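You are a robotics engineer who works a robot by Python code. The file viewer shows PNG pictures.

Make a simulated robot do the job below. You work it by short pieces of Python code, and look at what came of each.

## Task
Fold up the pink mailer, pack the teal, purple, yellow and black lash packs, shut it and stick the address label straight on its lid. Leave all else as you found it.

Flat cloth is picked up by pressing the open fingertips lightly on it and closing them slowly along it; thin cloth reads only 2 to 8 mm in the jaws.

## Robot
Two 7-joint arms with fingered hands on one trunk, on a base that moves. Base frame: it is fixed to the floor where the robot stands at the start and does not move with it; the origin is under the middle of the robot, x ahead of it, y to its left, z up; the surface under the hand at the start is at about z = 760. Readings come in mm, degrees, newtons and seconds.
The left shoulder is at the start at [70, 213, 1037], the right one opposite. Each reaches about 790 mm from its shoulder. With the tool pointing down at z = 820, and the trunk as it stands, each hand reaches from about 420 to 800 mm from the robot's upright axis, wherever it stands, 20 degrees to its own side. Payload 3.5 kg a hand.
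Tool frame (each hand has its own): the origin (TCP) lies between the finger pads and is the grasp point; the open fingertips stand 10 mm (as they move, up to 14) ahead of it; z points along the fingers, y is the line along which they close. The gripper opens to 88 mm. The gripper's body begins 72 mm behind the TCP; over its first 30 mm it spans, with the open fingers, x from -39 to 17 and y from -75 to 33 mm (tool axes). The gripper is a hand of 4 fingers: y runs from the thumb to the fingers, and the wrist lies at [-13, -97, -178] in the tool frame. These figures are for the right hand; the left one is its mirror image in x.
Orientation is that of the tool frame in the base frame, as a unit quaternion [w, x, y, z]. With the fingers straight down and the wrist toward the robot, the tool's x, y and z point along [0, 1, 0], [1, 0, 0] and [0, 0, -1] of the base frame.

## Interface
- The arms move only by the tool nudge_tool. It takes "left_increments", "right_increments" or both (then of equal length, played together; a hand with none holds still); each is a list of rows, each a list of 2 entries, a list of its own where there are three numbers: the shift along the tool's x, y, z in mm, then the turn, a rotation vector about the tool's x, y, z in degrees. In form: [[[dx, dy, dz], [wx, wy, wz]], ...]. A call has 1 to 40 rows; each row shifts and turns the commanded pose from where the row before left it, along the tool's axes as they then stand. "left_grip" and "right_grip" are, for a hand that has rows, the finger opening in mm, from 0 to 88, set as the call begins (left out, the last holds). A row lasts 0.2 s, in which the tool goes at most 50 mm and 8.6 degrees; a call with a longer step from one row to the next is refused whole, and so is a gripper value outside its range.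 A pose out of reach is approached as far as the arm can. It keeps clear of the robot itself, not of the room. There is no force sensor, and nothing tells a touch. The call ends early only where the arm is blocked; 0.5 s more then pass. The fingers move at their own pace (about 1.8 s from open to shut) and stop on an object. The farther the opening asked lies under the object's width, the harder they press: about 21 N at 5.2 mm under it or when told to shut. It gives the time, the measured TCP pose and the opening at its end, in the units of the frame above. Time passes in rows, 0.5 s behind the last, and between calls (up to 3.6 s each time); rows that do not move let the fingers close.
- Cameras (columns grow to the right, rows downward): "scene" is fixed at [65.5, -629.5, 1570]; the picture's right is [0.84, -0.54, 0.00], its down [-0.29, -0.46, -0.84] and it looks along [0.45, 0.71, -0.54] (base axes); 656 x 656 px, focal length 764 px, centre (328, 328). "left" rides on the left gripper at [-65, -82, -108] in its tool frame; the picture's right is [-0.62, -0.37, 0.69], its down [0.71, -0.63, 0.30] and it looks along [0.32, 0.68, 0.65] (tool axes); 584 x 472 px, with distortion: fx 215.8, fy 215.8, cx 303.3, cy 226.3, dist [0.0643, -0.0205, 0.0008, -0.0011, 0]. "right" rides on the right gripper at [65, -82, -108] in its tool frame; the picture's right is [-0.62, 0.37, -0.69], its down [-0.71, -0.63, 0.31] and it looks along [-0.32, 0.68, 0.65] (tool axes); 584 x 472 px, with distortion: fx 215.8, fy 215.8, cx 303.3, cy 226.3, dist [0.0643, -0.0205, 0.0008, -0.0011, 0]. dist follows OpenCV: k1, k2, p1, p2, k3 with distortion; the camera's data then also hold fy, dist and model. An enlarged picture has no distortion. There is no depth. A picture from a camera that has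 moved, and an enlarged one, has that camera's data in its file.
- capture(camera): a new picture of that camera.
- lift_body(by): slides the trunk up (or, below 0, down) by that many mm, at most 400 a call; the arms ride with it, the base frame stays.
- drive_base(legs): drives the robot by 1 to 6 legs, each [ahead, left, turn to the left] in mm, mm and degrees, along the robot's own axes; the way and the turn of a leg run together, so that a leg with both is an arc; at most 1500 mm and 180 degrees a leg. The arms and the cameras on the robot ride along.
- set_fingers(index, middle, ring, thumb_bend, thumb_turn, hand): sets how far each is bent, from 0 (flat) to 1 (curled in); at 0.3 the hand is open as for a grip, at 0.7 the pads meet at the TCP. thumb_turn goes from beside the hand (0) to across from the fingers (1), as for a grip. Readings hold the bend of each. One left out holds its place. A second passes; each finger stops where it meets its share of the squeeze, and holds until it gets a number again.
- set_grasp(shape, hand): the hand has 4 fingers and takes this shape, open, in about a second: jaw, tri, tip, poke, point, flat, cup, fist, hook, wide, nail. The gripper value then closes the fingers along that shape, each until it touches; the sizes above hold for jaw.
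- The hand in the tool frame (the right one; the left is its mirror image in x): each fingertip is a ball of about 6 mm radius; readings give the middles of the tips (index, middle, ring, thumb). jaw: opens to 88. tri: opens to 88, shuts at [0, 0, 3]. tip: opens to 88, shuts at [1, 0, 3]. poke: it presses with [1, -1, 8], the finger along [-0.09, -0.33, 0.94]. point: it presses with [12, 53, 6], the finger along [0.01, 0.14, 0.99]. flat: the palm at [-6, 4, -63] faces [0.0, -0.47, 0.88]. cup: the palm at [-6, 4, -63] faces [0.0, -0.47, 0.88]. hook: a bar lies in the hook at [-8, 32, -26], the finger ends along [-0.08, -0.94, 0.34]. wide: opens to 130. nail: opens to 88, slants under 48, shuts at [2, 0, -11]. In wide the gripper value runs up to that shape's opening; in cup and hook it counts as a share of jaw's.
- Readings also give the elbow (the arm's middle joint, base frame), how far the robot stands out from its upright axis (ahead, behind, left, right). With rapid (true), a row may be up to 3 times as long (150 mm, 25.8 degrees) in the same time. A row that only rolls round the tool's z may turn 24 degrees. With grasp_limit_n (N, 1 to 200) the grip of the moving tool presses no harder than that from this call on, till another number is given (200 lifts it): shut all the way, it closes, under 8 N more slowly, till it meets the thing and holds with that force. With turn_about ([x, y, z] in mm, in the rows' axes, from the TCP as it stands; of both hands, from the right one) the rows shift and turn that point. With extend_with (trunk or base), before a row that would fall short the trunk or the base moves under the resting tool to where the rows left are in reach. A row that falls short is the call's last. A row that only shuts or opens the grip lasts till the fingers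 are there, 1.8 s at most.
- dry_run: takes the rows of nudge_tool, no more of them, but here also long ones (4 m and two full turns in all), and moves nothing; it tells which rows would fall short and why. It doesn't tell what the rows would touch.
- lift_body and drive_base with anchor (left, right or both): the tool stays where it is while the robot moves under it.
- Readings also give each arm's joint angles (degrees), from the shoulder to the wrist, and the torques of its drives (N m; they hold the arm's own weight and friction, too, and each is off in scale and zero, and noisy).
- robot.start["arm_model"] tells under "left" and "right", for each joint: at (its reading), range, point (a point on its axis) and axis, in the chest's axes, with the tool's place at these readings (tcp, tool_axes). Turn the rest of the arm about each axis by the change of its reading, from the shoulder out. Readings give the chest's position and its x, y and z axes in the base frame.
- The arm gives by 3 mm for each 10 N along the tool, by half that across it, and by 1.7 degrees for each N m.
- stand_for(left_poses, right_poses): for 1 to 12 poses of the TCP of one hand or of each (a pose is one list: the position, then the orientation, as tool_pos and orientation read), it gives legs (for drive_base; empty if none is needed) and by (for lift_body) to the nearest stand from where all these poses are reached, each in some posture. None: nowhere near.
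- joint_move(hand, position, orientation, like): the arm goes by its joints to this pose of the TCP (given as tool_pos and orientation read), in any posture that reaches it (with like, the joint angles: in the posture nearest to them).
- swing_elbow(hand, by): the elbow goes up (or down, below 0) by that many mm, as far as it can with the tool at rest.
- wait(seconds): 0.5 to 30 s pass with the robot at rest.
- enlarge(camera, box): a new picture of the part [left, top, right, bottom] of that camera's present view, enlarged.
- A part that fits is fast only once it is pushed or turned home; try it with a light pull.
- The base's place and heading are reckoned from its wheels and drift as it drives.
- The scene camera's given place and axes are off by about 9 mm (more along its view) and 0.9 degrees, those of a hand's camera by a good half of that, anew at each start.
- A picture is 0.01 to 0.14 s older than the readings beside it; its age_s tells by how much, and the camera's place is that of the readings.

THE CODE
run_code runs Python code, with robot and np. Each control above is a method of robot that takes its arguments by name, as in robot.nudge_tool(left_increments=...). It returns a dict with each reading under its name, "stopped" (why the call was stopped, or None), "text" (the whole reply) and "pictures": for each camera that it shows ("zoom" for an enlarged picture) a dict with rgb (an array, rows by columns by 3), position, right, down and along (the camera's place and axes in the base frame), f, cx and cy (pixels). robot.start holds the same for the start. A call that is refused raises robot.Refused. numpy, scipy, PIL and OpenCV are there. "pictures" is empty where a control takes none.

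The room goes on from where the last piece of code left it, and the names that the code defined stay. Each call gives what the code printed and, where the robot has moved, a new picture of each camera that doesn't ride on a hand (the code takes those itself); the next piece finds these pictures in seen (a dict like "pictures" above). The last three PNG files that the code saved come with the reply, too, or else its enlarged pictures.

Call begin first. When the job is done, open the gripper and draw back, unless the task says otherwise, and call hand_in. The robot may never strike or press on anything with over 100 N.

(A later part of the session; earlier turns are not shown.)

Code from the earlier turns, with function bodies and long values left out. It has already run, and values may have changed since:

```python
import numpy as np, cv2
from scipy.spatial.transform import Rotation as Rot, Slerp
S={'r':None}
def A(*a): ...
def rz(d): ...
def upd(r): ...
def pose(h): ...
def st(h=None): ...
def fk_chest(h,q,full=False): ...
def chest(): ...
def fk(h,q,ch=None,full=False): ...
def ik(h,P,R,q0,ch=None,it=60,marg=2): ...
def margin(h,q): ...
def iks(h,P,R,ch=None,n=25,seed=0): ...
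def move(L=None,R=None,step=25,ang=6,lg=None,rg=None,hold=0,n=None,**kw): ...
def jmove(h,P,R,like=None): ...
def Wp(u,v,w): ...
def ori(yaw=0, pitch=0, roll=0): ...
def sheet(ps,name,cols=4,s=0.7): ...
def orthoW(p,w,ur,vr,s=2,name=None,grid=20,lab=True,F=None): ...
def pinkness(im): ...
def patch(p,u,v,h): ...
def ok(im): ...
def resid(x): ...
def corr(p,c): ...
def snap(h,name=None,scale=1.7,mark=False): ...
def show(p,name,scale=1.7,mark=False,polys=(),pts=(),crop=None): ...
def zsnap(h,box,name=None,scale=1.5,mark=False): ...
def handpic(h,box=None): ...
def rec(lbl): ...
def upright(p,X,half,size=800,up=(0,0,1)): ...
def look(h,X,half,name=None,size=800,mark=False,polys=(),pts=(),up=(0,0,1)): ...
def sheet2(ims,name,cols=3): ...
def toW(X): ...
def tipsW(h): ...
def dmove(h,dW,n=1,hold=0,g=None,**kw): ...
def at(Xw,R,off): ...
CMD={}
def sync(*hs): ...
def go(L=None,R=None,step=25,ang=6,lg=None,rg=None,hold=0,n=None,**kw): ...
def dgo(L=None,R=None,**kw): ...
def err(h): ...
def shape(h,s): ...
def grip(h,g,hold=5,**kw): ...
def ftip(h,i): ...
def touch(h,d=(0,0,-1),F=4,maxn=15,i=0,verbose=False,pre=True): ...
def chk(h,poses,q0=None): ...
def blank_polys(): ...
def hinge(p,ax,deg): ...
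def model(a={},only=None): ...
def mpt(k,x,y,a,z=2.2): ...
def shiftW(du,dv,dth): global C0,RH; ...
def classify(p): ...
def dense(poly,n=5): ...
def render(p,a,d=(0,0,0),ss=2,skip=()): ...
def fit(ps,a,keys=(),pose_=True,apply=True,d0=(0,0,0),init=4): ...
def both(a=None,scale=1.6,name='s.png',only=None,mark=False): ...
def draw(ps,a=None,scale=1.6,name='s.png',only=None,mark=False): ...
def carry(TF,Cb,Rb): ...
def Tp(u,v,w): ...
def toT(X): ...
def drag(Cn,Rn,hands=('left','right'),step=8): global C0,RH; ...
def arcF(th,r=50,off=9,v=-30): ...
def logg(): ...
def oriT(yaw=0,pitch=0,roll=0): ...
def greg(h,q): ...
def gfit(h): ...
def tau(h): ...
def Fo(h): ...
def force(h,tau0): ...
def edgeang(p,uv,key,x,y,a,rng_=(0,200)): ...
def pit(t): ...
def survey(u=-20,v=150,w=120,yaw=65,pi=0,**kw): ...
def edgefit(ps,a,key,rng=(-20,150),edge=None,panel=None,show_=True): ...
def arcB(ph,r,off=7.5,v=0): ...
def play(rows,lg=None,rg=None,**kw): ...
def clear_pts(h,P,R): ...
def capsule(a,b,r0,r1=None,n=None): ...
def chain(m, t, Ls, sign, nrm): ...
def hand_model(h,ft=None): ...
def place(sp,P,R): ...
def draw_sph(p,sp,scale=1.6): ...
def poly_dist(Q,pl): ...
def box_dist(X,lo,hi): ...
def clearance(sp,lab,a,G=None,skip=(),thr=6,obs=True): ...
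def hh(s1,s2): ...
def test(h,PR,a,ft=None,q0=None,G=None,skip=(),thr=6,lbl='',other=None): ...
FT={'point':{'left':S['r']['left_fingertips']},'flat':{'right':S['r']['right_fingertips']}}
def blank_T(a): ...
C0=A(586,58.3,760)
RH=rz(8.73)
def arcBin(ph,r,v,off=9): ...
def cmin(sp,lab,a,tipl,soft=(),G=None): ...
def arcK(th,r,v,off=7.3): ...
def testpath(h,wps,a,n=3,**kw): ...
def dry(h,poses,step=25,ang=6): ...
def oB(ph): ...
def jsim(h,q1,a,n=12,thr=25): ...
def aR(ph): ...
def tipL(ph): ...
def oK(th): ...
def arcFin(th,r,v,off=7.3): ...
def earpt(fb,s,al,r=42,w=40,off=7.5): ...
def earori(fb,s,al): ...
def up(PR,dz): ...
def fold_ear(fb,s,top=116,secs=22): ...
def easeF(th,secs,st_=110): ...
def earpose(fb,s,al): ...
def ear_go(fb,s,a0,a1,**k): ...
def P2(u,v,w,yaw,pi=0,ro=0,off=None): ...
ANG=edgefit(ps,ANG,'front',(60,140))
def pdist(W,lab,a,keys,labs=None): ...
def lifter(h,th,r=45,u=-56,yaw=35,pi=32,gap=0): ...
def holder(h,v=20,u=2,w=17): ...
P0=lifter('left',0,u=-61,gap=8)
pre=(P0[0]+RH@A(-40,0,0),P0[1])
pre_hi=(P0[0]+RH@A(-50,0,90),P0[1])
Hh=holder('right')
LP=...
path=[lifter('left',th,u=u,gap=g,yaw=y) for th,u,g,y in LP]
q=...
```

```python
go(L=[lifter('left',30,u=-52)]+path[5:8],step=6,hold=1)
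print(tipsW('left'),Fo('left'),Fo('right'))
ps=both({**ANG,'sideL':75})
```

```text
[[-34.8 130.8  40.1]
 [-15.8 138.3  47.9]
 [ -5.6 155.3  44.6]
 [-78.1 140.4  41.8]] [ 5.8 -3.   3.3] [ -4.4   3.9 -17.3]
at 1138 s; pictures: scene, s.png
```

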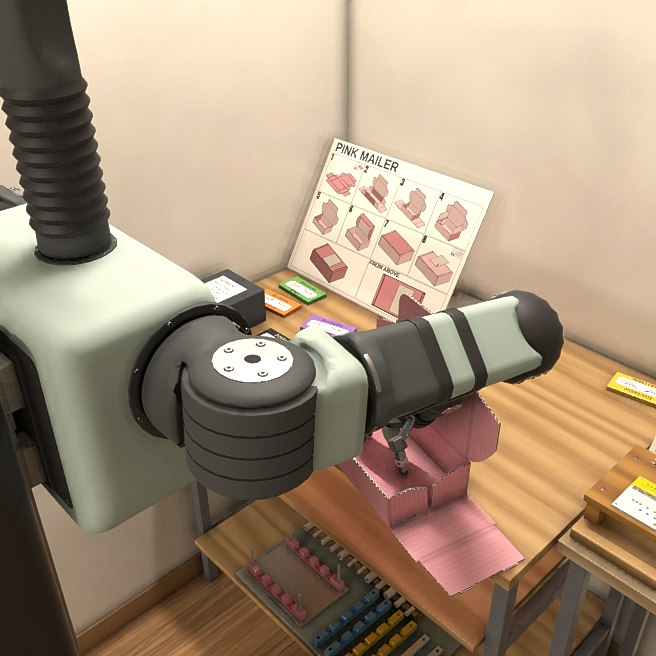

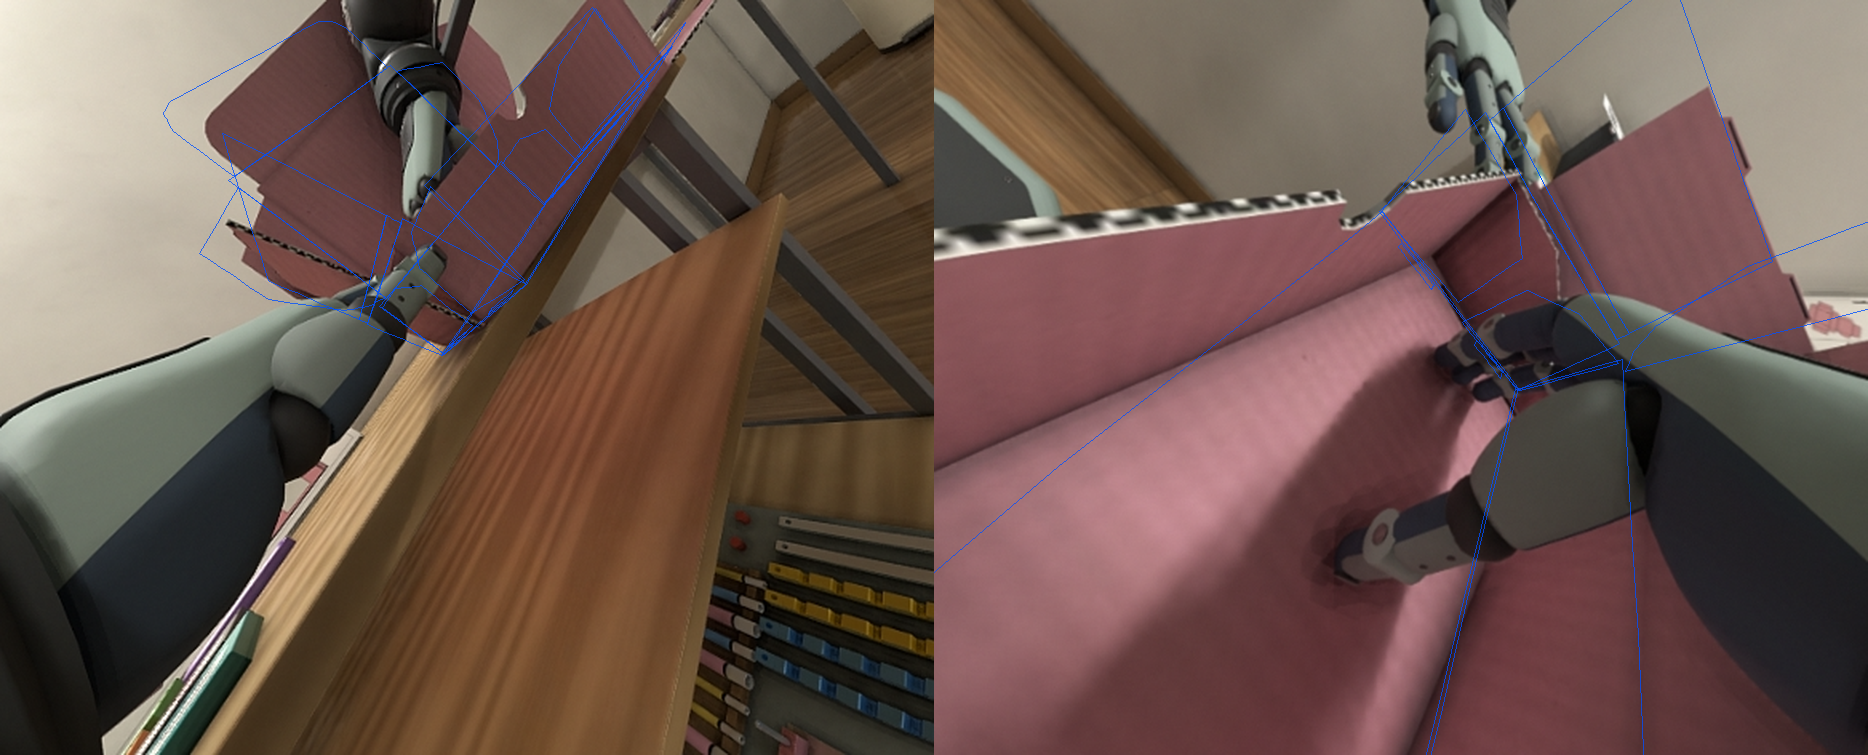

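```python
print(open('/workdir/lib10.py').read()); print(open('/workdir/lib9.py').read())
print(tipsW('right'))
```

```text
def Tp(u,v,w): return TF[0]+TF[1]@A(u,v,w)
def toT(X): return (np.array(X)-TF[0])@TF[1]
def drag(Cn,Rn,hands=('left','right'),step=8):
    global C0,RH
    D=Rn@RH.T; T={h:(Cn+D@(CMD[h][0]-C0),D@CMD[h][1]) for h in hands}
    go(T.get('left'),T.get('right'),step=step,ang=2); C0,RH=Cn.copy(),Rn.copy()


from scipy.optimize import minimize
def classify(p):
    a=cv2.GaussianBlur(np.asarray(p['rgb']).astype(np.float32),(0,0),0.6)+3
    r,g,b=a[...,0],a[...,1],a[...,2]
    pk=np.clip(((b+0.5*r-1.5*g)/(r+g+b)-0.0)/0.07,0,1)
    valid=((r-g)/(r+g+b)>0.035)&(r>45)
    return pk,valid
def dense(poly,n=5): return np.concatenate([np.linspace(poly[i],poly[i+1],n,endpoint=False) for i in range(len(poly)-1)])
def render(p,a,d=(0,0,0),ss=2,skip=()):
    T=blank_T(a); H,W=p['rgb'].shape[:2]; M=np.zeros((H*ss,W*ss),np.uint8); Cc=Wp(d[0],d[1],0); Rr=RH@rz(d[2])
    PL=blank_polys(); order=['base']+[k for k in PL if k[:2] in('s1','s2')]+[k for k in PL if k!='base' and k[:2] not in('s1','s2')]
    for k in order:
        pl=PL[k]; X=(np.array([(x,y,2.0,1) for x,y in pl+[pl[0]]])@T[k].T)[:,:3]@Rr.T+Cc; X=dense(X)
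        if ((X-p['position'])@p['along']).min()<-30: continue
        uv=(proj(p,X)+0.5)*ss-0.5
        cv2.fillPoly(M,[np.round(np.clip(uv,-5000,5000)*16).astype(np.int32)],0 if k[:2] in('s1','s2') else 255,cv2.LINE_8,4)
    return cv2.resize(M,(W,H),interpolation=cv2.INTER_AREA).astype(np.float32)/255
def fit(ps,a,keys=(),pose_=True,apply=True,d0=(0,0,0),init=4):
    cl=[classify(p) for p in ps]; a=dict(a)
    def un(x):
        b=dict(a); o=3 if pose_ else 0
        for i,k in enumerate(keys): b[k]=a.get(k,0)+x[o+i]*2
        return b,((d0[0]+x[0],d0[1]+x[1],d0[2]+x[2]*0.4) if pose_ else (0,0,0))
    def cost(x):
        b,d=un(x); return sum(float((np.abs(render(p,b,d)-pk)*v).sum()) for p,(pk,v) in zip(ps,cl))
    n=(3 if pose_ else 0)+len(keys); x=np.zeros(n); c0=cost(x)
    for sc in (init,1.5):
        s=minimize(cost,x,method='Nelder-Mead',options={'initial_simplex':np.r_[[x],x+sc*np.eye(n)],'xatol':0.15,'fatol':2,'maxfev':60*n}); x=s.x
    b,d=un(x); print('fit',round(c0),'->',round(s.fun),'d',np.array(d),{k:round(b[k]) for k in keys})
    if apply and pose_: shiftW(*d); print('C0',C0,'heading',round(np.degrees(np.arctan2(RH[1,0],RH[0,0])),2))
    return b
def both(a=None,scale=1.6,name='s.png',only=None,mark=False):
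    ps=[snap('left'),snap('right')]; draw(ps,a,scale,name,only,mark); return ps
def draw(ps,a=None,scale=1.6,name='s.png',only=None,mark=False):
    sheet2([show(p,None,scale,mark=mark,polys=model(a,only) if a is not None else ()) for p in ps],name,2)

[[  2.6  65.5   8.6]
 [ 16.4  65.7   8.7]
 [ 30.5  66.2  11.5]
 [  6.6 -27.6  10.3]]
at 1138 s; pictures: none, as the robot has not moved
```

```python
def rot_about(u,v,th):
    c=A(u,v,0); d=c-rz(th)@c; return (d[0],d[1],th)
a=fit(ps,{**ANG,'sideL':75},keys=('sideL',),d0=rot_about(5,65,-17),apply=False)
a=fit(ps,a,keys=('sideL','innerL'),d0=rot_about(5,65,-20),apply=True)
draw(ps,a); print(toT(C0),tipsW('left'),tipsW('right'))
```

```text
fit 36954 -> 19094 d [  2.8  -6.8 -15.6] {'sideL': 85}
fit 40370 -> 18435 d [  4.   -2.2 -15.3] {'sideL': 91, 'innerL': -20}
C0 [592.1  45.6 760. ] heading -4.24
[-98.9  -5.5   0. ] [[ -72.5  118.1   40.1]
 [ -56.2  130.4   47.9]
 [ -50.8  149.5   44.6]
 [-116.9  115.9   41.8]] [[-19.2  64.9   8.6]
 [ -6.   68.8   8.7]
 [  7.5  73.   11.5]
 [  9.2 -23.8  10.3]]
at 1138 s; pictures: s.png
```

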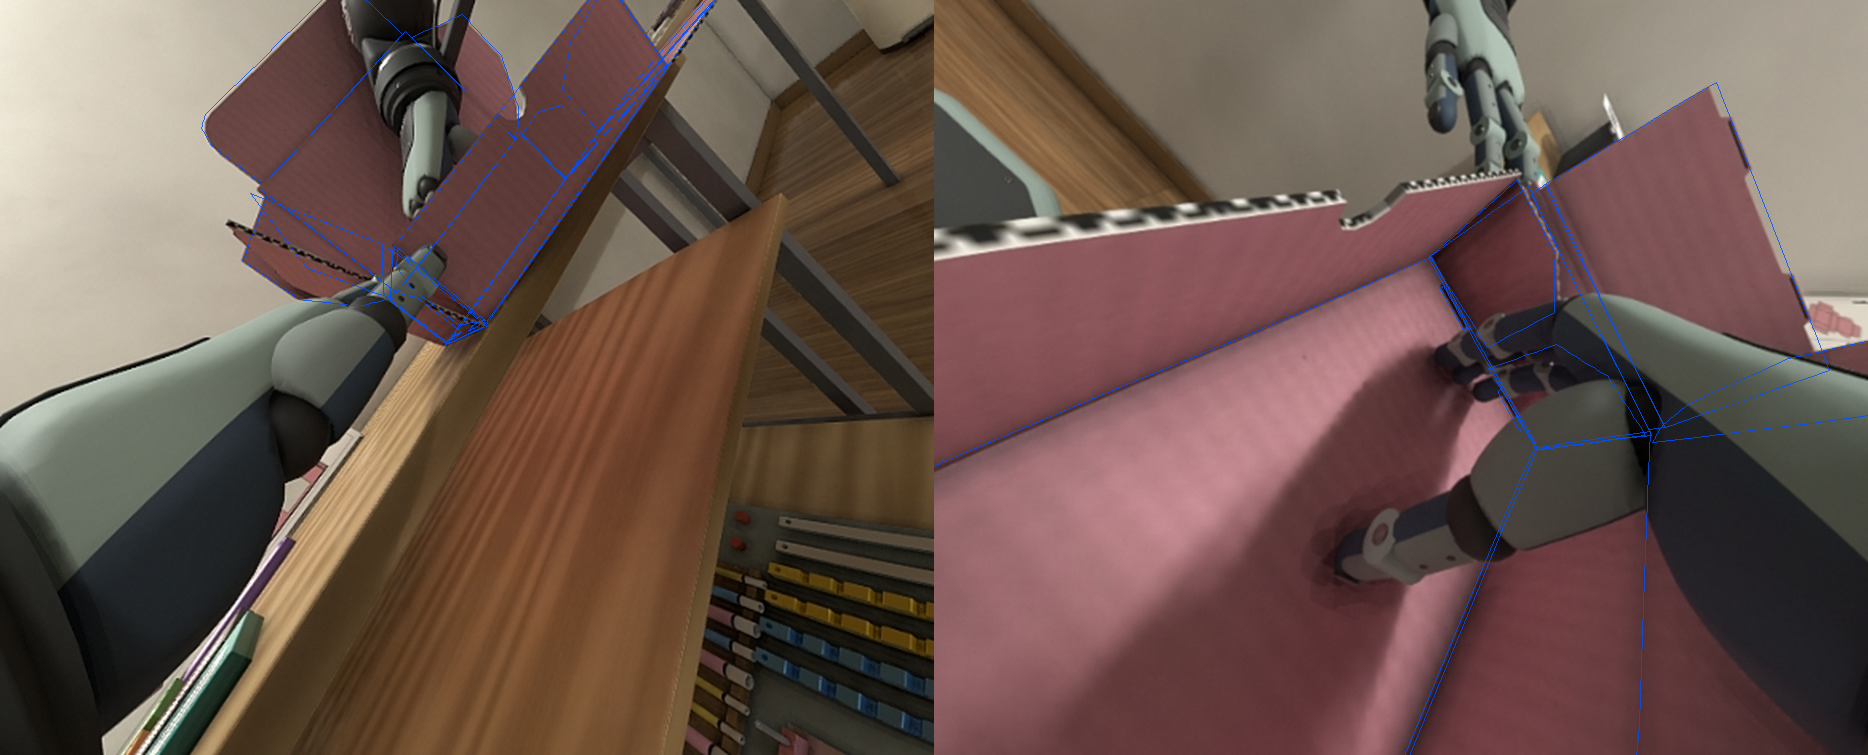

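```python
a=fit(ps,{**ANG,'sideL':75},keys=('sideL',),apply=True)
print(tipsW('left'))
ftL=np.array(S['r']['left_fingertips']); print(ftL)
spR,labR=hand_model('right'); HWs=place(spR,*pose('right'))
Xm=toW(CMD['left'][0]+CMD['left'][1]@ftL[1]); print(Xm)
q=None
for yw in (30,45,60,75,85):
    PR=at(Xm,ori(-yw,32,0),ftL[1]); q,_=test('left',PR,a,q0=q,lbl=str(yw),other=HWs,thr=6); print('    tips',np.round(toW(PR[0]+ftL@PR[1].T)).tolist())
```

```text
fit 18708 -> 18487 d [0.  0.1 0. ] {'sideL': 84}
C0 [592.1  45.7 760. ] heading -4.2
[[ -72.5  118.1   40.1]
 [ -56.1  130.3   47.9]
 [ -50.8  149.4   44.6]
 [-116.8  115.9   41.8]]
[[-10.2  79.1 -18.6]
 [  8.6  90.  -21. ]
 [ 27.8  84.1 -20.8]
 [-34.3  48.3 -39.7]]
[-52.2 127.9  48.3]
30 l e0 m34 [53, 52, 46, 94, -50, -1, -118] {'t0/sideL': -4, 't0/front': 3, 't0/feL': 3} hh 58
    tips [[-68.0, 116.0, 41.0], [-52.0, 128.0, 48.0], [-47.0, 147.0, 45.0], [-113.0, 113.0, 42.0]]
45 l e0 m41 [59, 51, 44, 84, -43, -20, -113] {'t0/sideL': 2} hh 58
    tips [[-71.0, 120.0, 41.0], [-52.0, 128.0, 48.0], [-42.0, 145.0, 45.0], [-115.0, 130.0, 42.0]]
60 l e0 m43 [61, 46, 44, 69, -41, -40, -109] {} hh 58
    tips [[-72.0, 125.0, 41.0], [-52.0, 128.0, 48.0], [-38.0, 142.0, 45.0], [-112.0, 146.0, 42.0]]
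75 l e0 m44 [56, 38, 52, 47, -40, -63, -105] {} hh 57
    tips [[-72.0, 131.0, 41.0], [-52.0, 128.0, 48.0], [-35.0, 138.0, 45.0], [-105.0, 161.0, 42.0]]
85 l e0 m23 [51, 28, 63, 25, -32, -84, -110] {} hh 53
    tips [[-72.0, 134.0, 41.0], [-52.0, 128.0, 48.0], [-33.0, 134.0, 45.0], [-99.0, 169.0, 42.0]]
at 1138 s; pictures: none, as the robot has not moved
```

```python
go(L=at(Xm,ori(-58,32,0),ftL[1]),ang=5)
go(L=at(A(-52,175,22),ori(-58,32,0),ftL[1]),step=8,hold=2)
print(tipsW('left'),Fo('left'))
# pitch holder about its fingers so the thumb presses too
P,R=CMD['right']; Xf=P+R@ftip('right',1); Rn=R@Rot.from_rotvec(np.radians([-1.8,0,0])).as_matrix()
Pn=Xf-Rn@ftip('right',1); print('thumb dz',(Pn+Rn@ftip('right',3))[2]-(P+R@ftip('right',3))[2])
ps=both(a)
```

```text
[[ -74.2  174.4   11.1]
 [ -51.7  176.4   16.4]
 [ -39.8  192.2   18. ]
 [-113.9  192.9   15.4]] [ 1.   0.9 -2.9]
thumb dz -2.962335221278977
at 1142 s; pictures: scene, s.png
```

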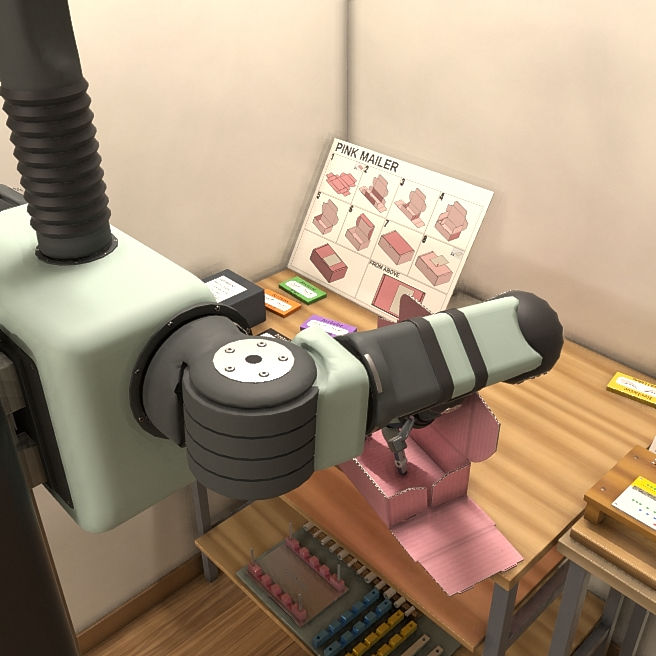

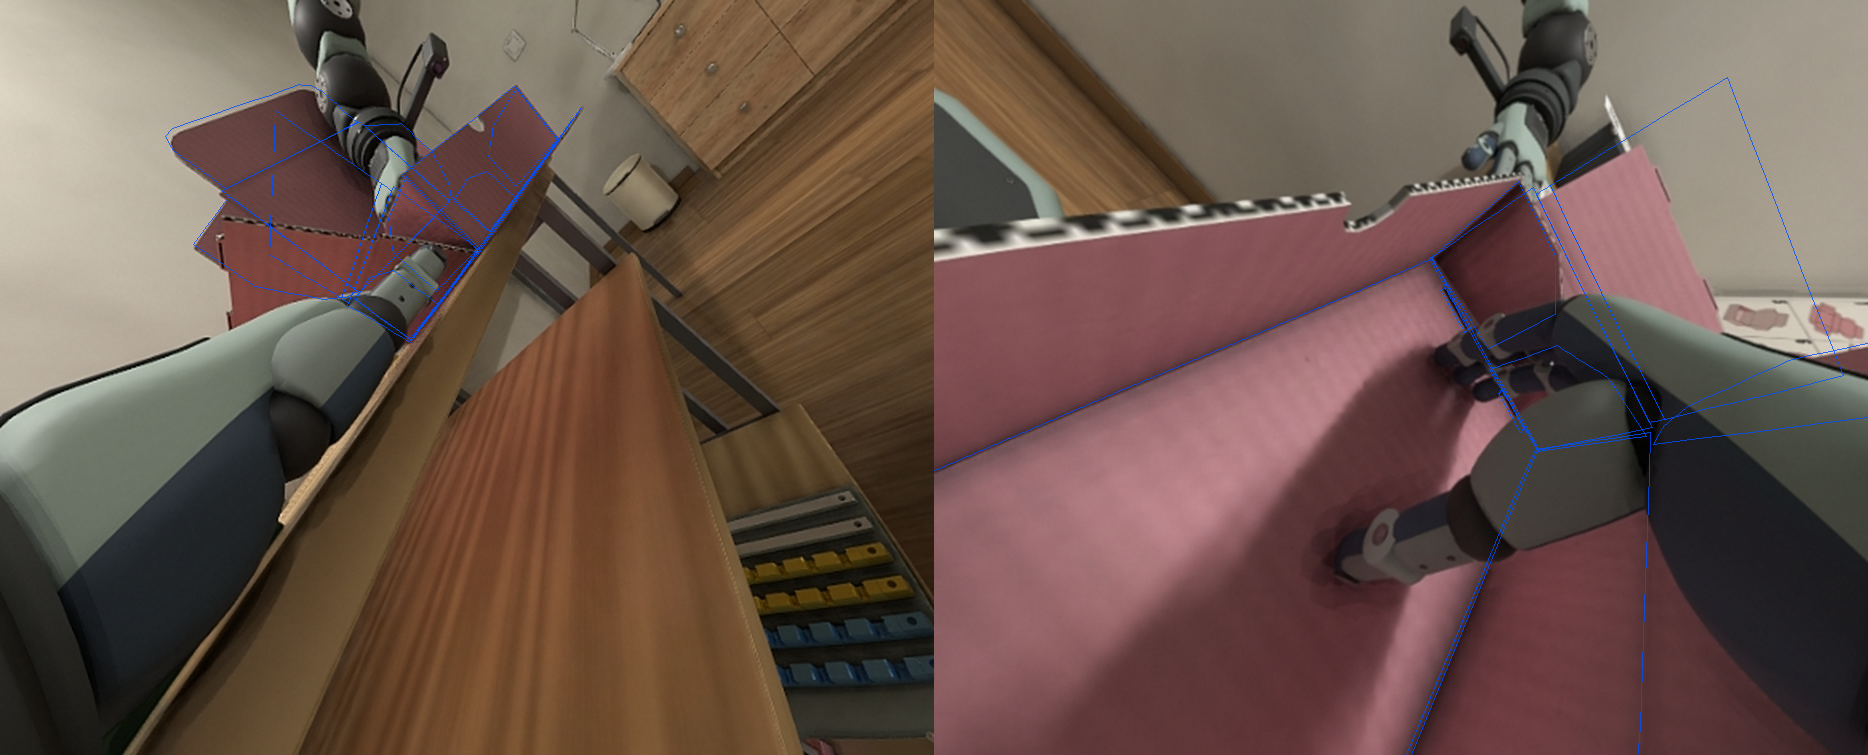

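```python
FT['flat']['left']=np.array(S['r']['left_fingertips'])
a=fit(ps,{**ANG,'sideL':55},keys=('sideL',),pose_=False)
test('left',CMD['left'],a,thr=12)
LP=[(a['sideL'],-5,12,55),(a['sideL'],-5,0,55),(70,-5,0,55),(80,-5,0,55),(88,-5,0,55)]
path=[lifter('left',th,r=48,u=u,gap=g,yaw=y,pi=28) for th,u,g,y in LP]
q=None
for (th,u,g,y),PR in zip(LP,path): q,_=test('left',PR,{**ANG,'sideL':th},q0=q,lbl=str(th),thr=12,other=HWs)
```

```text
fit 15986 -> 15842 d [0 0 0] {'sideL': 50}
 l e0 m37 [48, 44, 56, 49, -47, -51, -101] {'thenar/table': -2, 'palm/packs': 1, 'flange/table': 2, 'palm/table': 4, 't0/table': 6, 'f3/table': 6, 'f0/table': 7, 't3/table': 7, 't1/table': 11, 'f1/table': 12} 
49.625 l e0 m43 [60, 42, 46, 58, -41, -38, -101] {'thenar/table': 3, 'f3/table': 6, 't3/table': 8, 'palm/packs': 8, 'flange/packs': 10} hh 65
49.625 l e0 m44 [63, 43, 43, 63, -40, -35, -102] {'t1/sideL': 0, 't0/sideL': 1, 'f1/sideL': 7, 't1/spineL': 7, 'f0/sideL': 8, 't3/sideL': 8, 'f1/spineL': 8, 't3/spineL': 9, 'f0/spineL': 10, 't0/spineL': 10, 't2/sideL': 11, 't2/spineL': 11, 't1/innerL': 11, 'f1/innerL': 11, 'thenar/table': 11} hh 57
70 l e0 m45 [67, 43, 41, 69, -39, -32, -103] {'t0/sideL': 0, 't1/sideL': 1, 'f0/sideL': 10, 't1/spineL': 10, 'f1/sideL': 11} hh 45
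80 l e0 m46 [68, 43, 40, 71, -38, -30, -104] {'t0/sideL': 0, 't1/sideL': 2, 't1/spineL': 10, 't0/feL': 11, 'f0/sideL': 11} hh 39
88 l e0 m46 [69, 43, 39, 73, -38, -29, -105] {'t0/sideL': 0, 't1/sideL': 3, 't0/feL': 5, 't1/feL': 10, 'f0/sideL': 11, 't1/spineL': 11} hh 33
at 1142 s; pictures: none, as the robot has not moved
```

```python
dgo(L=(0,0,10),step=5)
go(R=(Pn-A(0,0,1.0),Rn),hold=1); print('holder',Fo('right'),tipsW('right'))
go(L=path[:2],step=8); go(L=path[2:4],step=5,hold=1)
print(tipsW('left'),Fo('left'),Fo('right'))
ps=both({**ANG,'sideL':80})
```

```text
holder [ -3.5   1.4 -19. ] [[-21.   66.9  10.7]
 [ -7.6  70.3   9.6]
 [  5.6  75.   13.7]
 [  8.1 -21.6   9.9]]
[[-27.7 123.9  51. ]
 [ -6.1 127.   48.8]
 [  5.1 142.8  49.6]
 [-69.  140.4  49.8]] [ 0.5 -1.9  1.2] [ -1.9   2.1 -17.9]
at 1149 s; pictures: scene, s.png
```

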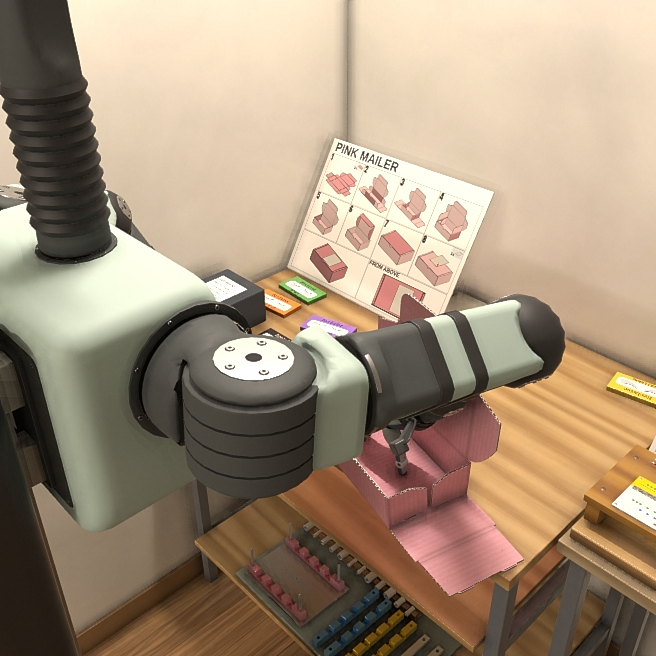

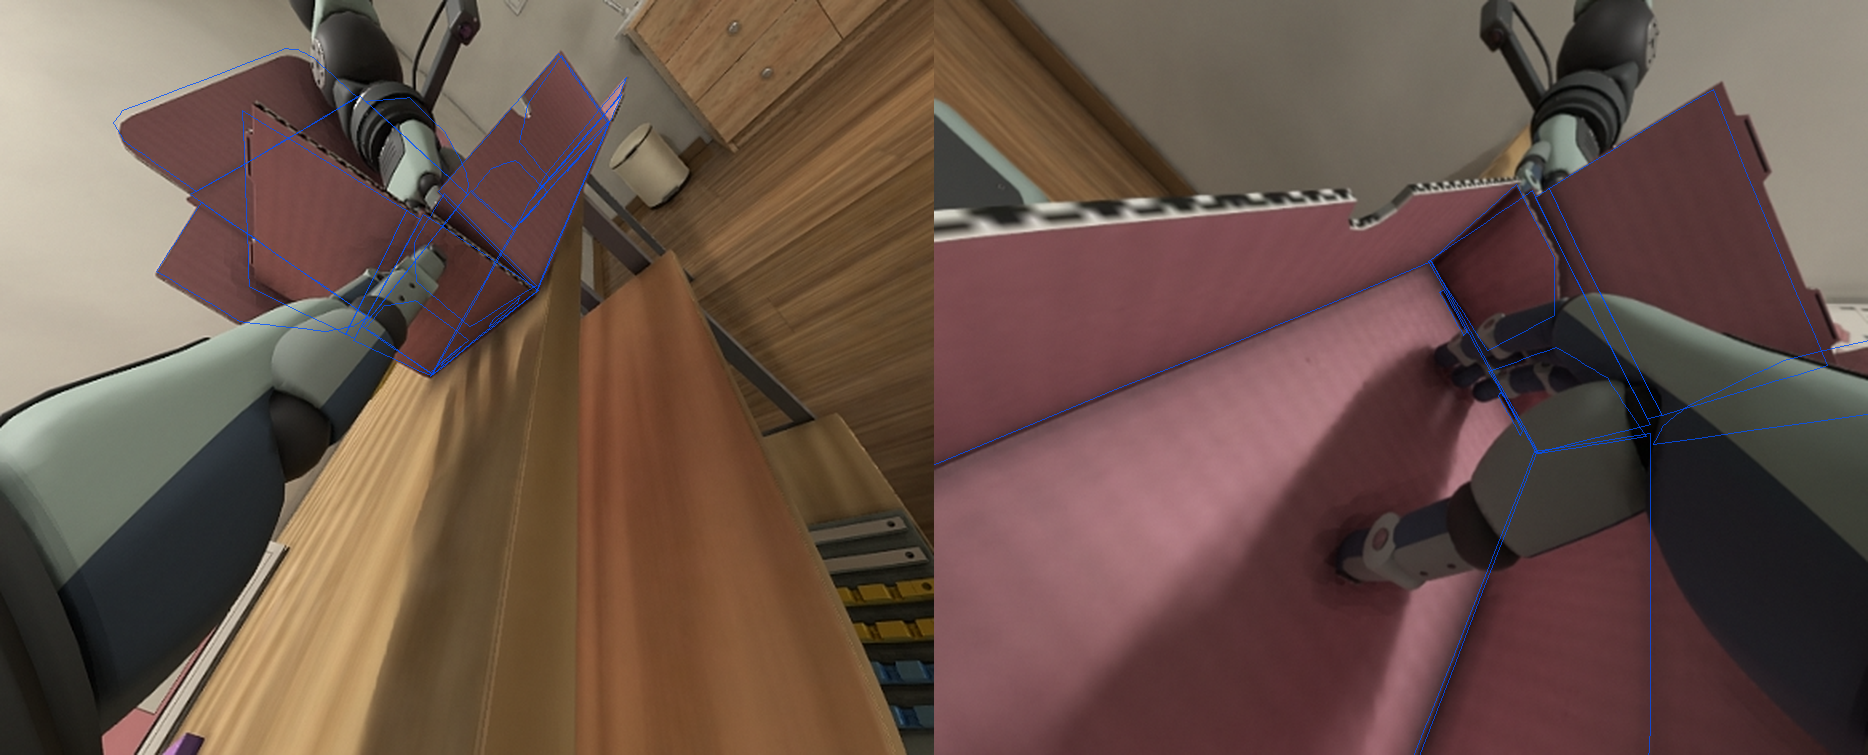

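```python
for k in range(4):
    dgo(L=(0,-2,0),hold=1); print(tipsW('left')[:2].round(1).tolist(),Fo('left'),Fo('right'))
    if -Fo('left')[1]>4.5: break
ps=both({**ANG,'sideL':90})
```

```text
[[-27.9, 121.9, 50.1], [-6.3, 125.4, 50.3]] [ 1.1 -2.4 -1. ] [ -2.3   0.9 -17.6]
[[-26.6, 120.8, 46.4], [-5.2, 124.5, 48.5]] [ 0.5 -2.5 -0.6] [ -2.2   1.9 -18.1]
[[-29.5, 120.4, 47.8], [-8.1, 122.5, 48.8]] [ 1.  -2.4 -0.6] [ -2.6   1.9 -18.4]
[[-27.0, 118.2, 50.6], [-7.0, 121.3, 50.5]] [ 1.7 -5.2 -0.9] [ -2.5   1.6 -17.7]
at 1152 s; pictures: scene, s.png
```

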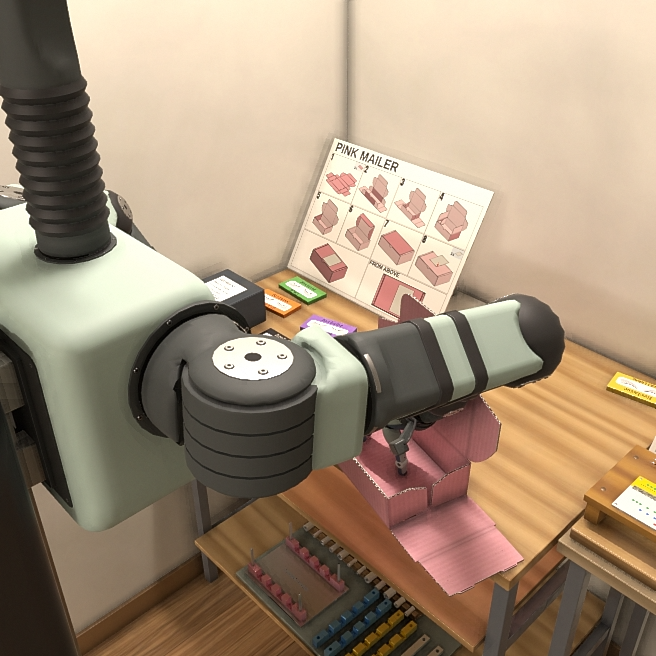

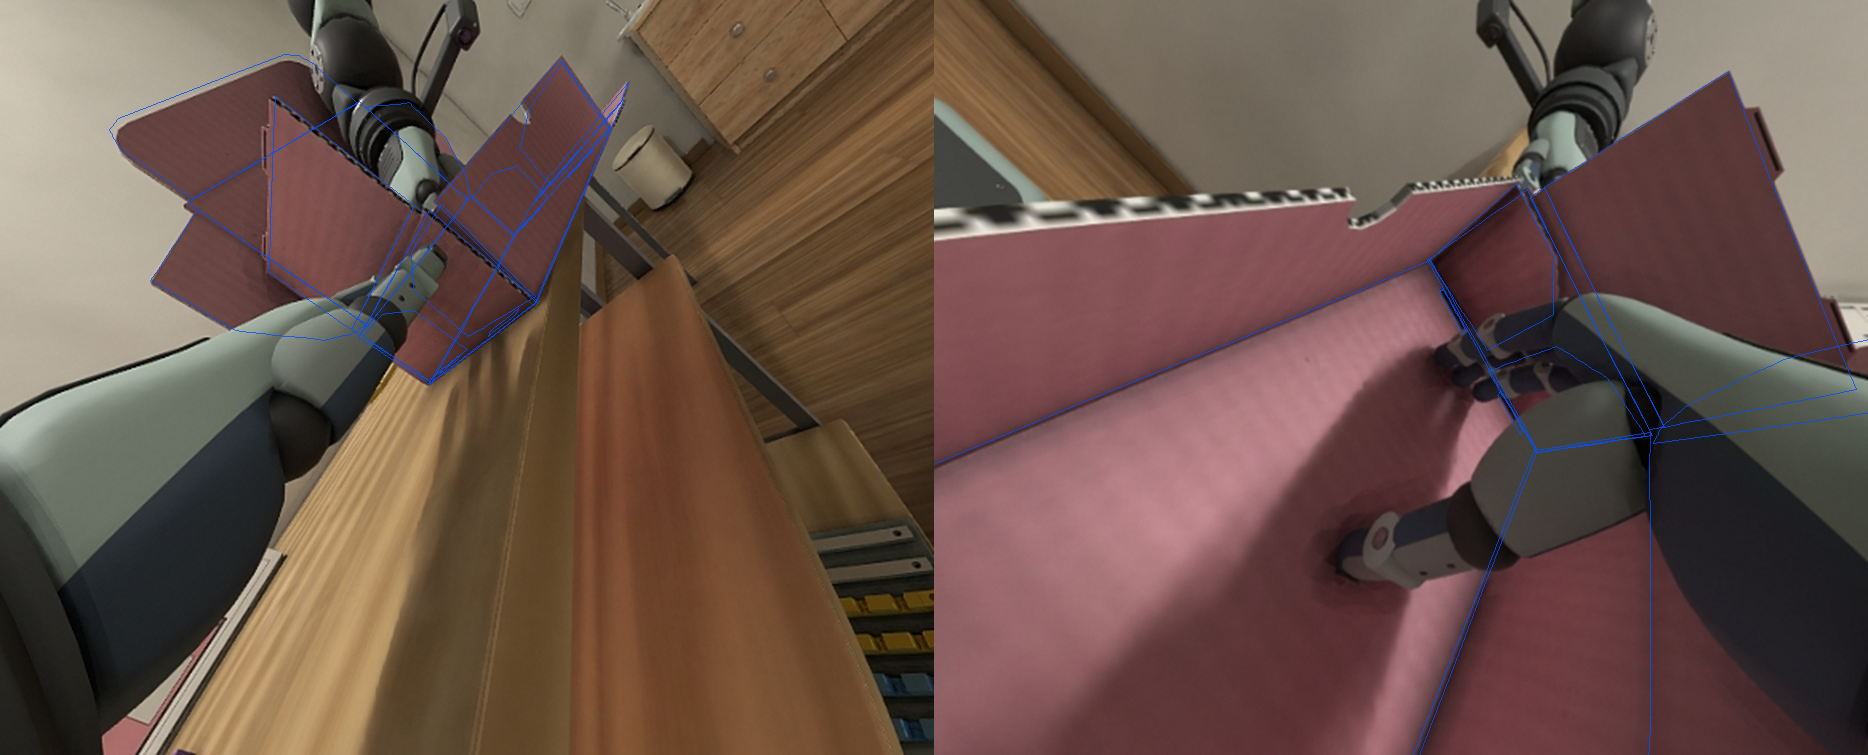

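```python
upd(robot.wait(seconds=30)); print(Fo('left'))
a={**ANG,'sideL':72}
p1=(CMD['left'][0]+RH@A(0,45,0),CMD['left'][1]); p2=(CMD['left'][0]+RH@A(-30,75,90),CMD['left'][1])
testpath('left',[p1,p2],a,n=2)
go(L=p1,step=8); go(L=p2)
go(R=[up(CMD['right'],15),up(CMD['right'],115)],step=20,hold=1)
ps=both(a); st()
```

```text
[ 0.6 -4.7  0.9]
0.5 l e0 m48 [66, 45, 44, 69, -36, -34, -105] {'t0/sideL': 4} 
1.0 l e0 m47 [64, 45, 45, 64, -37, -38, -103] {} 
1.5 l e0 m50 [76, 53, 38, 77, -34, -37, -106] {} 
2.0 l e0 m55 [89, 60, 31, 87, -29, -38, -108] {} 
left P [524.  298.6 840.5] y [0.45, -0.76, 0.47] z [0.24, -0.41, -0.88] g 80.7 flat j [90, 62, 32, 88, -27, -38, -110] el [263, 470, 1181]
right P [584.8  68.8 877.5] y [-0.19, 0.98, 0.01] z [-0.0, 0.01, -1.0] g 78.1 jaw j [100, 18, 50, 93, 15, -16, -98] el [537, -242, 1240]
at 1187 s; pictures: scene, s.png
```

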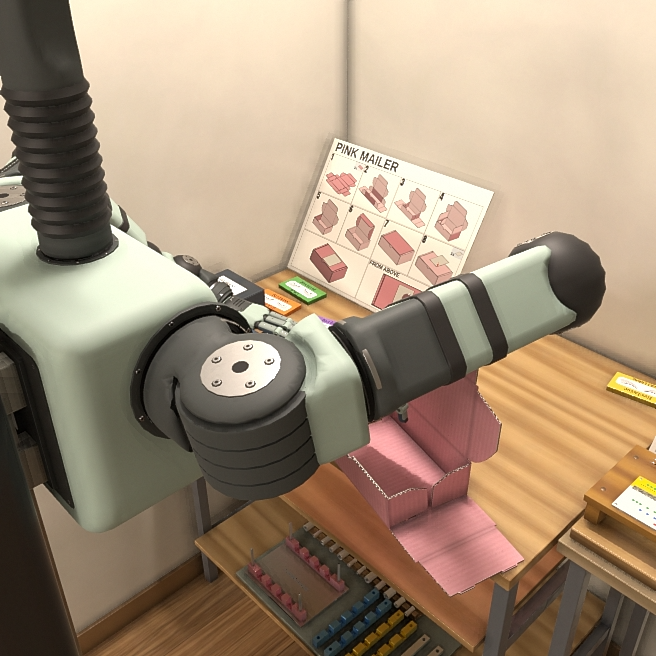

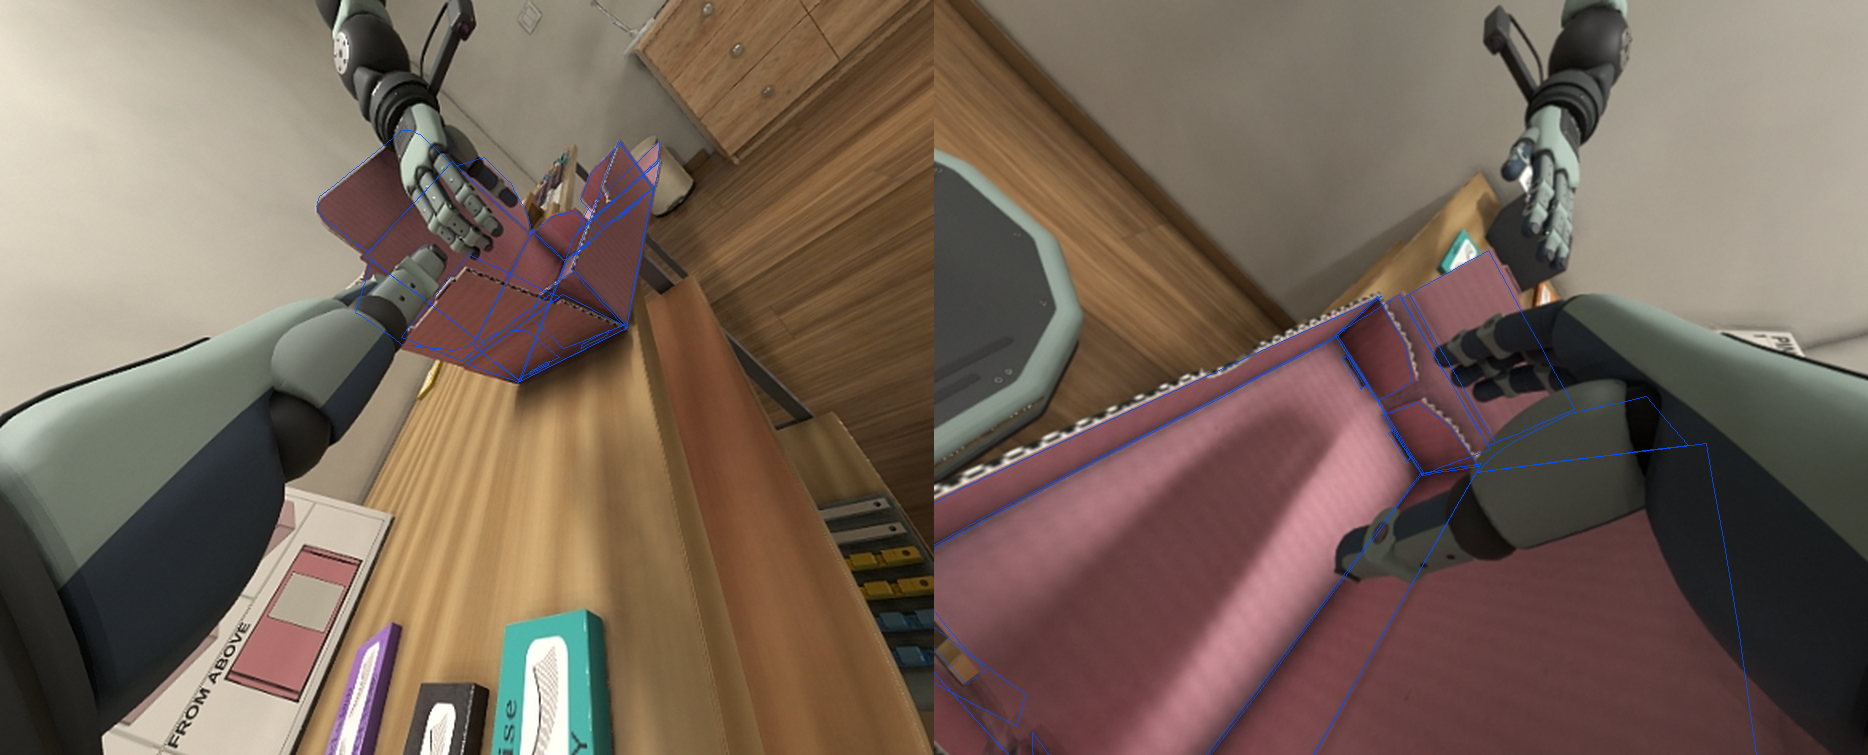

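```python
ANG=fit(ps,a,keys=('sideL',)); ANG['sideL']=71
Hh=(Wp(2,-20,17),ori(-90,-2.5,0))
P0=lifter('right',0,u=-30,gap=8,yaw=50); pre=(P0[0]+RH@A(-70,-10,0),P0[1]); pre_hi=(P0[0]+RH@A(-70,-10,110),P0[1])
mid=(Wp(-30,-140,150),ori(70,10,0))
testpath('right',[mid,pre_hi,pre,P0],ANG,n=2,ft=FT['flat']['right'],thr=10)
LP=[(0,0),(15,0),(30,0),(45,0),(60,0),(75,0),(85,0)]
q=None
spL,_=hand_model('left',FT['jaw']['left']); HWs=place(spL,*Hh)
for th,g in LP: q,_=test('right',lifter('right',th,r=48,u=-30,yaw=50,pi=32),{**ANG,'sideR':th},ft=FT['flat']['right'],q0=q,lbl=str(th),thr=6,other=HWs)
lm=(Wp(-20,200,190),ori(-75,5,0))
testpath('left',[lm,up(Hh,170),Hh],ANG,n=3,ft=FT['jaw']['left'],thr=10)
```

```text
fit 9785 -> 9522 d [ 0.  -1.2 -0.1] {'sideL': 68}
C0 [592.   44.6 760. ] heading -4.3
0.5 r e0 m30 [104, 40, 48, 114, 13, 1, -95] {} 
1.0 r e0 m14 [108, 63, 42, 130, 11, 13, -97] {} 
1.5 r e0 m10 [80, 72, 33, 134, -30, 18, -131] {} 
2.0 r e0 m9 [42, 59, 34, 119, -75, 4, -144] {} 
2.5 r e0 m6 [35, 51, 38, 103, -78, 5, -135] {} 
3.0 r e0 m5 [27, 44, 42, 85, -79, 6, -125] {} 
3.5 r e0 m10 [32, 44, 43, 84, -74, 6, -121] {} 
4.0 r e0 m14 [36, 44, 44, 82, -70, 6, -117] {'t2/table': 7, 'f2/innerR': 8, 'palm/innerR': 8, 'f1/innerR': 9} 
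0 r e0 m16 [36, 47, 46, 85, -68, 5, -119] {'f2/innerR': 0, 'f1/innerR': 1, 'f1/spineR': 3, 'palm/innerR': 3, 'f1/sideR': 4, 't1/sideR': 5, 'f0/sideR': 5, 't1/spineR': 5, 'f0/spineR': 5, 'f0/innerR': 5, 't2/innerR': 5} hh 83
15 r e0 m16 [39, 50, 44, 91, -68, 5, -122] {'t1/sideR': 0, 't0/sideR': 0, 'f0/sideR': 1, 'f1/sideR': 1, 't1/spineR': 1, 'f1/spineR': 1, 'f0/spineR': 2, 'f1/innerR': 2, 't0/spineR': 4, 'f0/innerR': 4, 't1/innerR': 5, 't2/spineR': 6, 't2/innerR': 6} hh 79
30 r e0 m17 [41, 51, 44, 95, -67, 6, -124] {'t0/sideR': 0, 't1/sideR': 1, 'f0/sideR': 4, 'f1/sideR': 5, 't1/spineR': 6, 'f1/spineR': 6} hh 75
45 r e0 m17 [42, 52, 43, 98, -67, 7, -126] {'t0/sideR': 0, 't1/sideR': 2} hh 70
60 r e0 m18 [44, 52, 43, 101, -66, 8, -127] {'t0/sideR': 0, 't1/sideR': 3} hh 65
75 r e0 m19 [45, 52, 43, 104, -65, 10, -129] {'t0/sideR': 0, 't1/sideR': 4} hh 57
85 r e0 m19 [45, 51, 44, 105, -65, 11, -130] {'t0/sideR': 0, 't1/sideR': 4} hh 51
0.3 l e0 m52 [104, 55, 27, 92, -15, -37, -110] {} 
0.7 l e0 m51 [113, 47, 26, 93, -6, -39, -108] {} 
1.0 l e0 m51 [119, 38, 26, 90, 1, -44, -106] {} 
1.3 l e0 m50 [118, 29, 31, 94, 2, -38, -102] {} 
1.7 l e0 m42 [117, 19, 36, 94, 4, -35, -98] {} 
2.0 l e0 m30 [115, 7, 41, 89, 6, -34, -94] {} 
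2.3 l e0 m28 [107, 5, 38, 84, 4, -31, -97] {} 
2.7 l e0 m26 [99, 3, 36, 78, 2, -29, -100] {'wrist/tuck': 7} 
3.0 l e0 m23 [90, 0, 34, 69, 0, -29, -103] {'t1/base': 4, 't0/base': 5, 't1/table': 6, 't2/base': 7, 'wrist/tuck': 7, 't0/table': 7, 'wrist/lid': 8, 't3/base': 9, 't2/table': 9}
at 1187 s; pictures: none, as the robot has not moved
```

```python
Hh=(Wp(-5,-20,17),ori(-90,-2.5,0))
YW,PI=60,34
P0=lifter('right',0,u=-30,gap=8,yaw=YW,pi=PI); pre=(P0[0]+RH@A(-62,0,0),P0[1]); pre_hi=(P0[0]+RH@A(-62,0,110),P0[1])
testpath('right',[mid,pre_hi,pre,P0],ANG,n=2,ft=FT['flat']['right'],thr=7)
dry('right',[mid,pre_hi,pre,P0]); dry('left',[lm,up(Hh,170),Hh])
```

```text
0.5 r e0 m30 [104, 40, 48, 114, 13, 1, -95] {} 
1.0 r e0 m14 [108, 63, 42, 130, 11, 13, -97] {} 
1.5 r e0 m14 [83, 72, 34, 130, -24, 11, -128] {} 
2.0 r e0 m21 [51, 63, 33, 115, -63, -5, -137] {} 
2.5 r e0 m15 [41, 54, 37, 99, -69, -4, -130] {} 
3.0 r e0 m12 [32, 45, 42, 80, -72, -5, -121] {} 
3.5 r e0 m15 [35, 46, 43, 78, -69, -6, -117] {} 
4.0 r e0 m18 [37, 45, 45, 74, -66, -7, -112] {'palm/innerR': 4, 't2/table': 4} 
every row is in reach
left hand would fall short: row 9, 13 (row 9: the arm would meet the other arm; short by 43.0 mm and 3.0 degrees; the last pose is in reach with the trunk moved by -100.0 mm; with extend_with the robot looks for a place from which the rows are in reach)
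at 1187 s; pictures: scene
```

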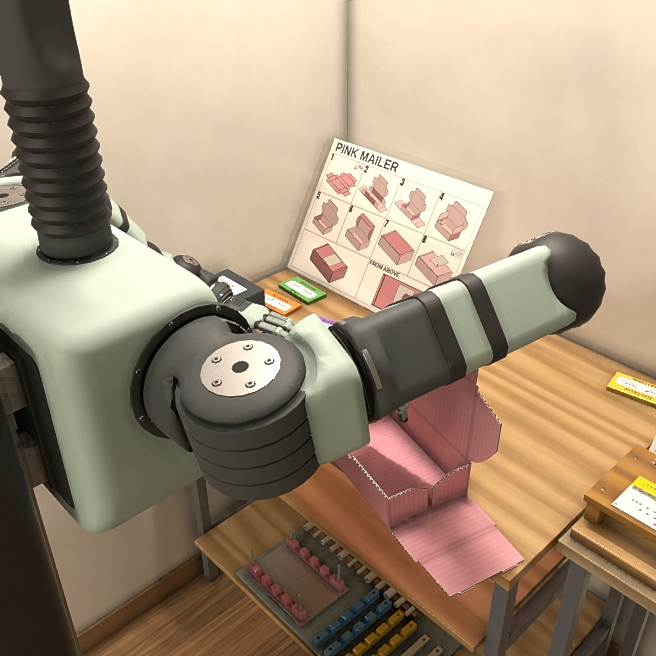

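```python
go(R=mid); shape('right','flat'); go(R=[pre_hi,pre])
go(L=lm); shape('left','jaw'); grip('left',80,hold=2)
go(L=[up(Hh,170),up(Hh,15)]); go(L=Hh,step=8,hold=1)
touch('left',F=14,i=1)
print(tipsW('left'),Fo('left'))
FT['flat']['right']=np.array(S['r']['right_fingertips'])
P0=lifter('right',0,u=-33,gap=6,yaw=YW,pi=PI); test('right',P0,ANG,thr=8)
go(R=P0,step=10,hold=1); print(tipsW('right'),Fo('right'))
ps=both(ANG)
```

```text
touch left tip [  3.  -63.1   8.5] F [  2.5  -2.6 -15.9] err [-1.6  1.   7.8]
[[-11.1 -62.6   9.6]
 [  3.  -63.1   8.5]
 [ 17.  -66.1  13.3]
 [ -7.   26.6  14.2]] [  2.7  -3.3 -17. ]
 r e0 m19 [37, 45, 45, 75, -65, -7, -113] {'palm/innerR': 2, 'f2/innerR': 6, 'f1/innerR': 7, 't2/table': 7} 
[[ -53.8 -150.5  -15.5]
 [ -33.  -153.4  -14.1]
 [ -21.2 -167.7  -15.6]
 [ -93.5 -171.2  -17.8]] [ 0.2  1.3 -0.7]
at 1211 s; pictures: scene, s.png
```

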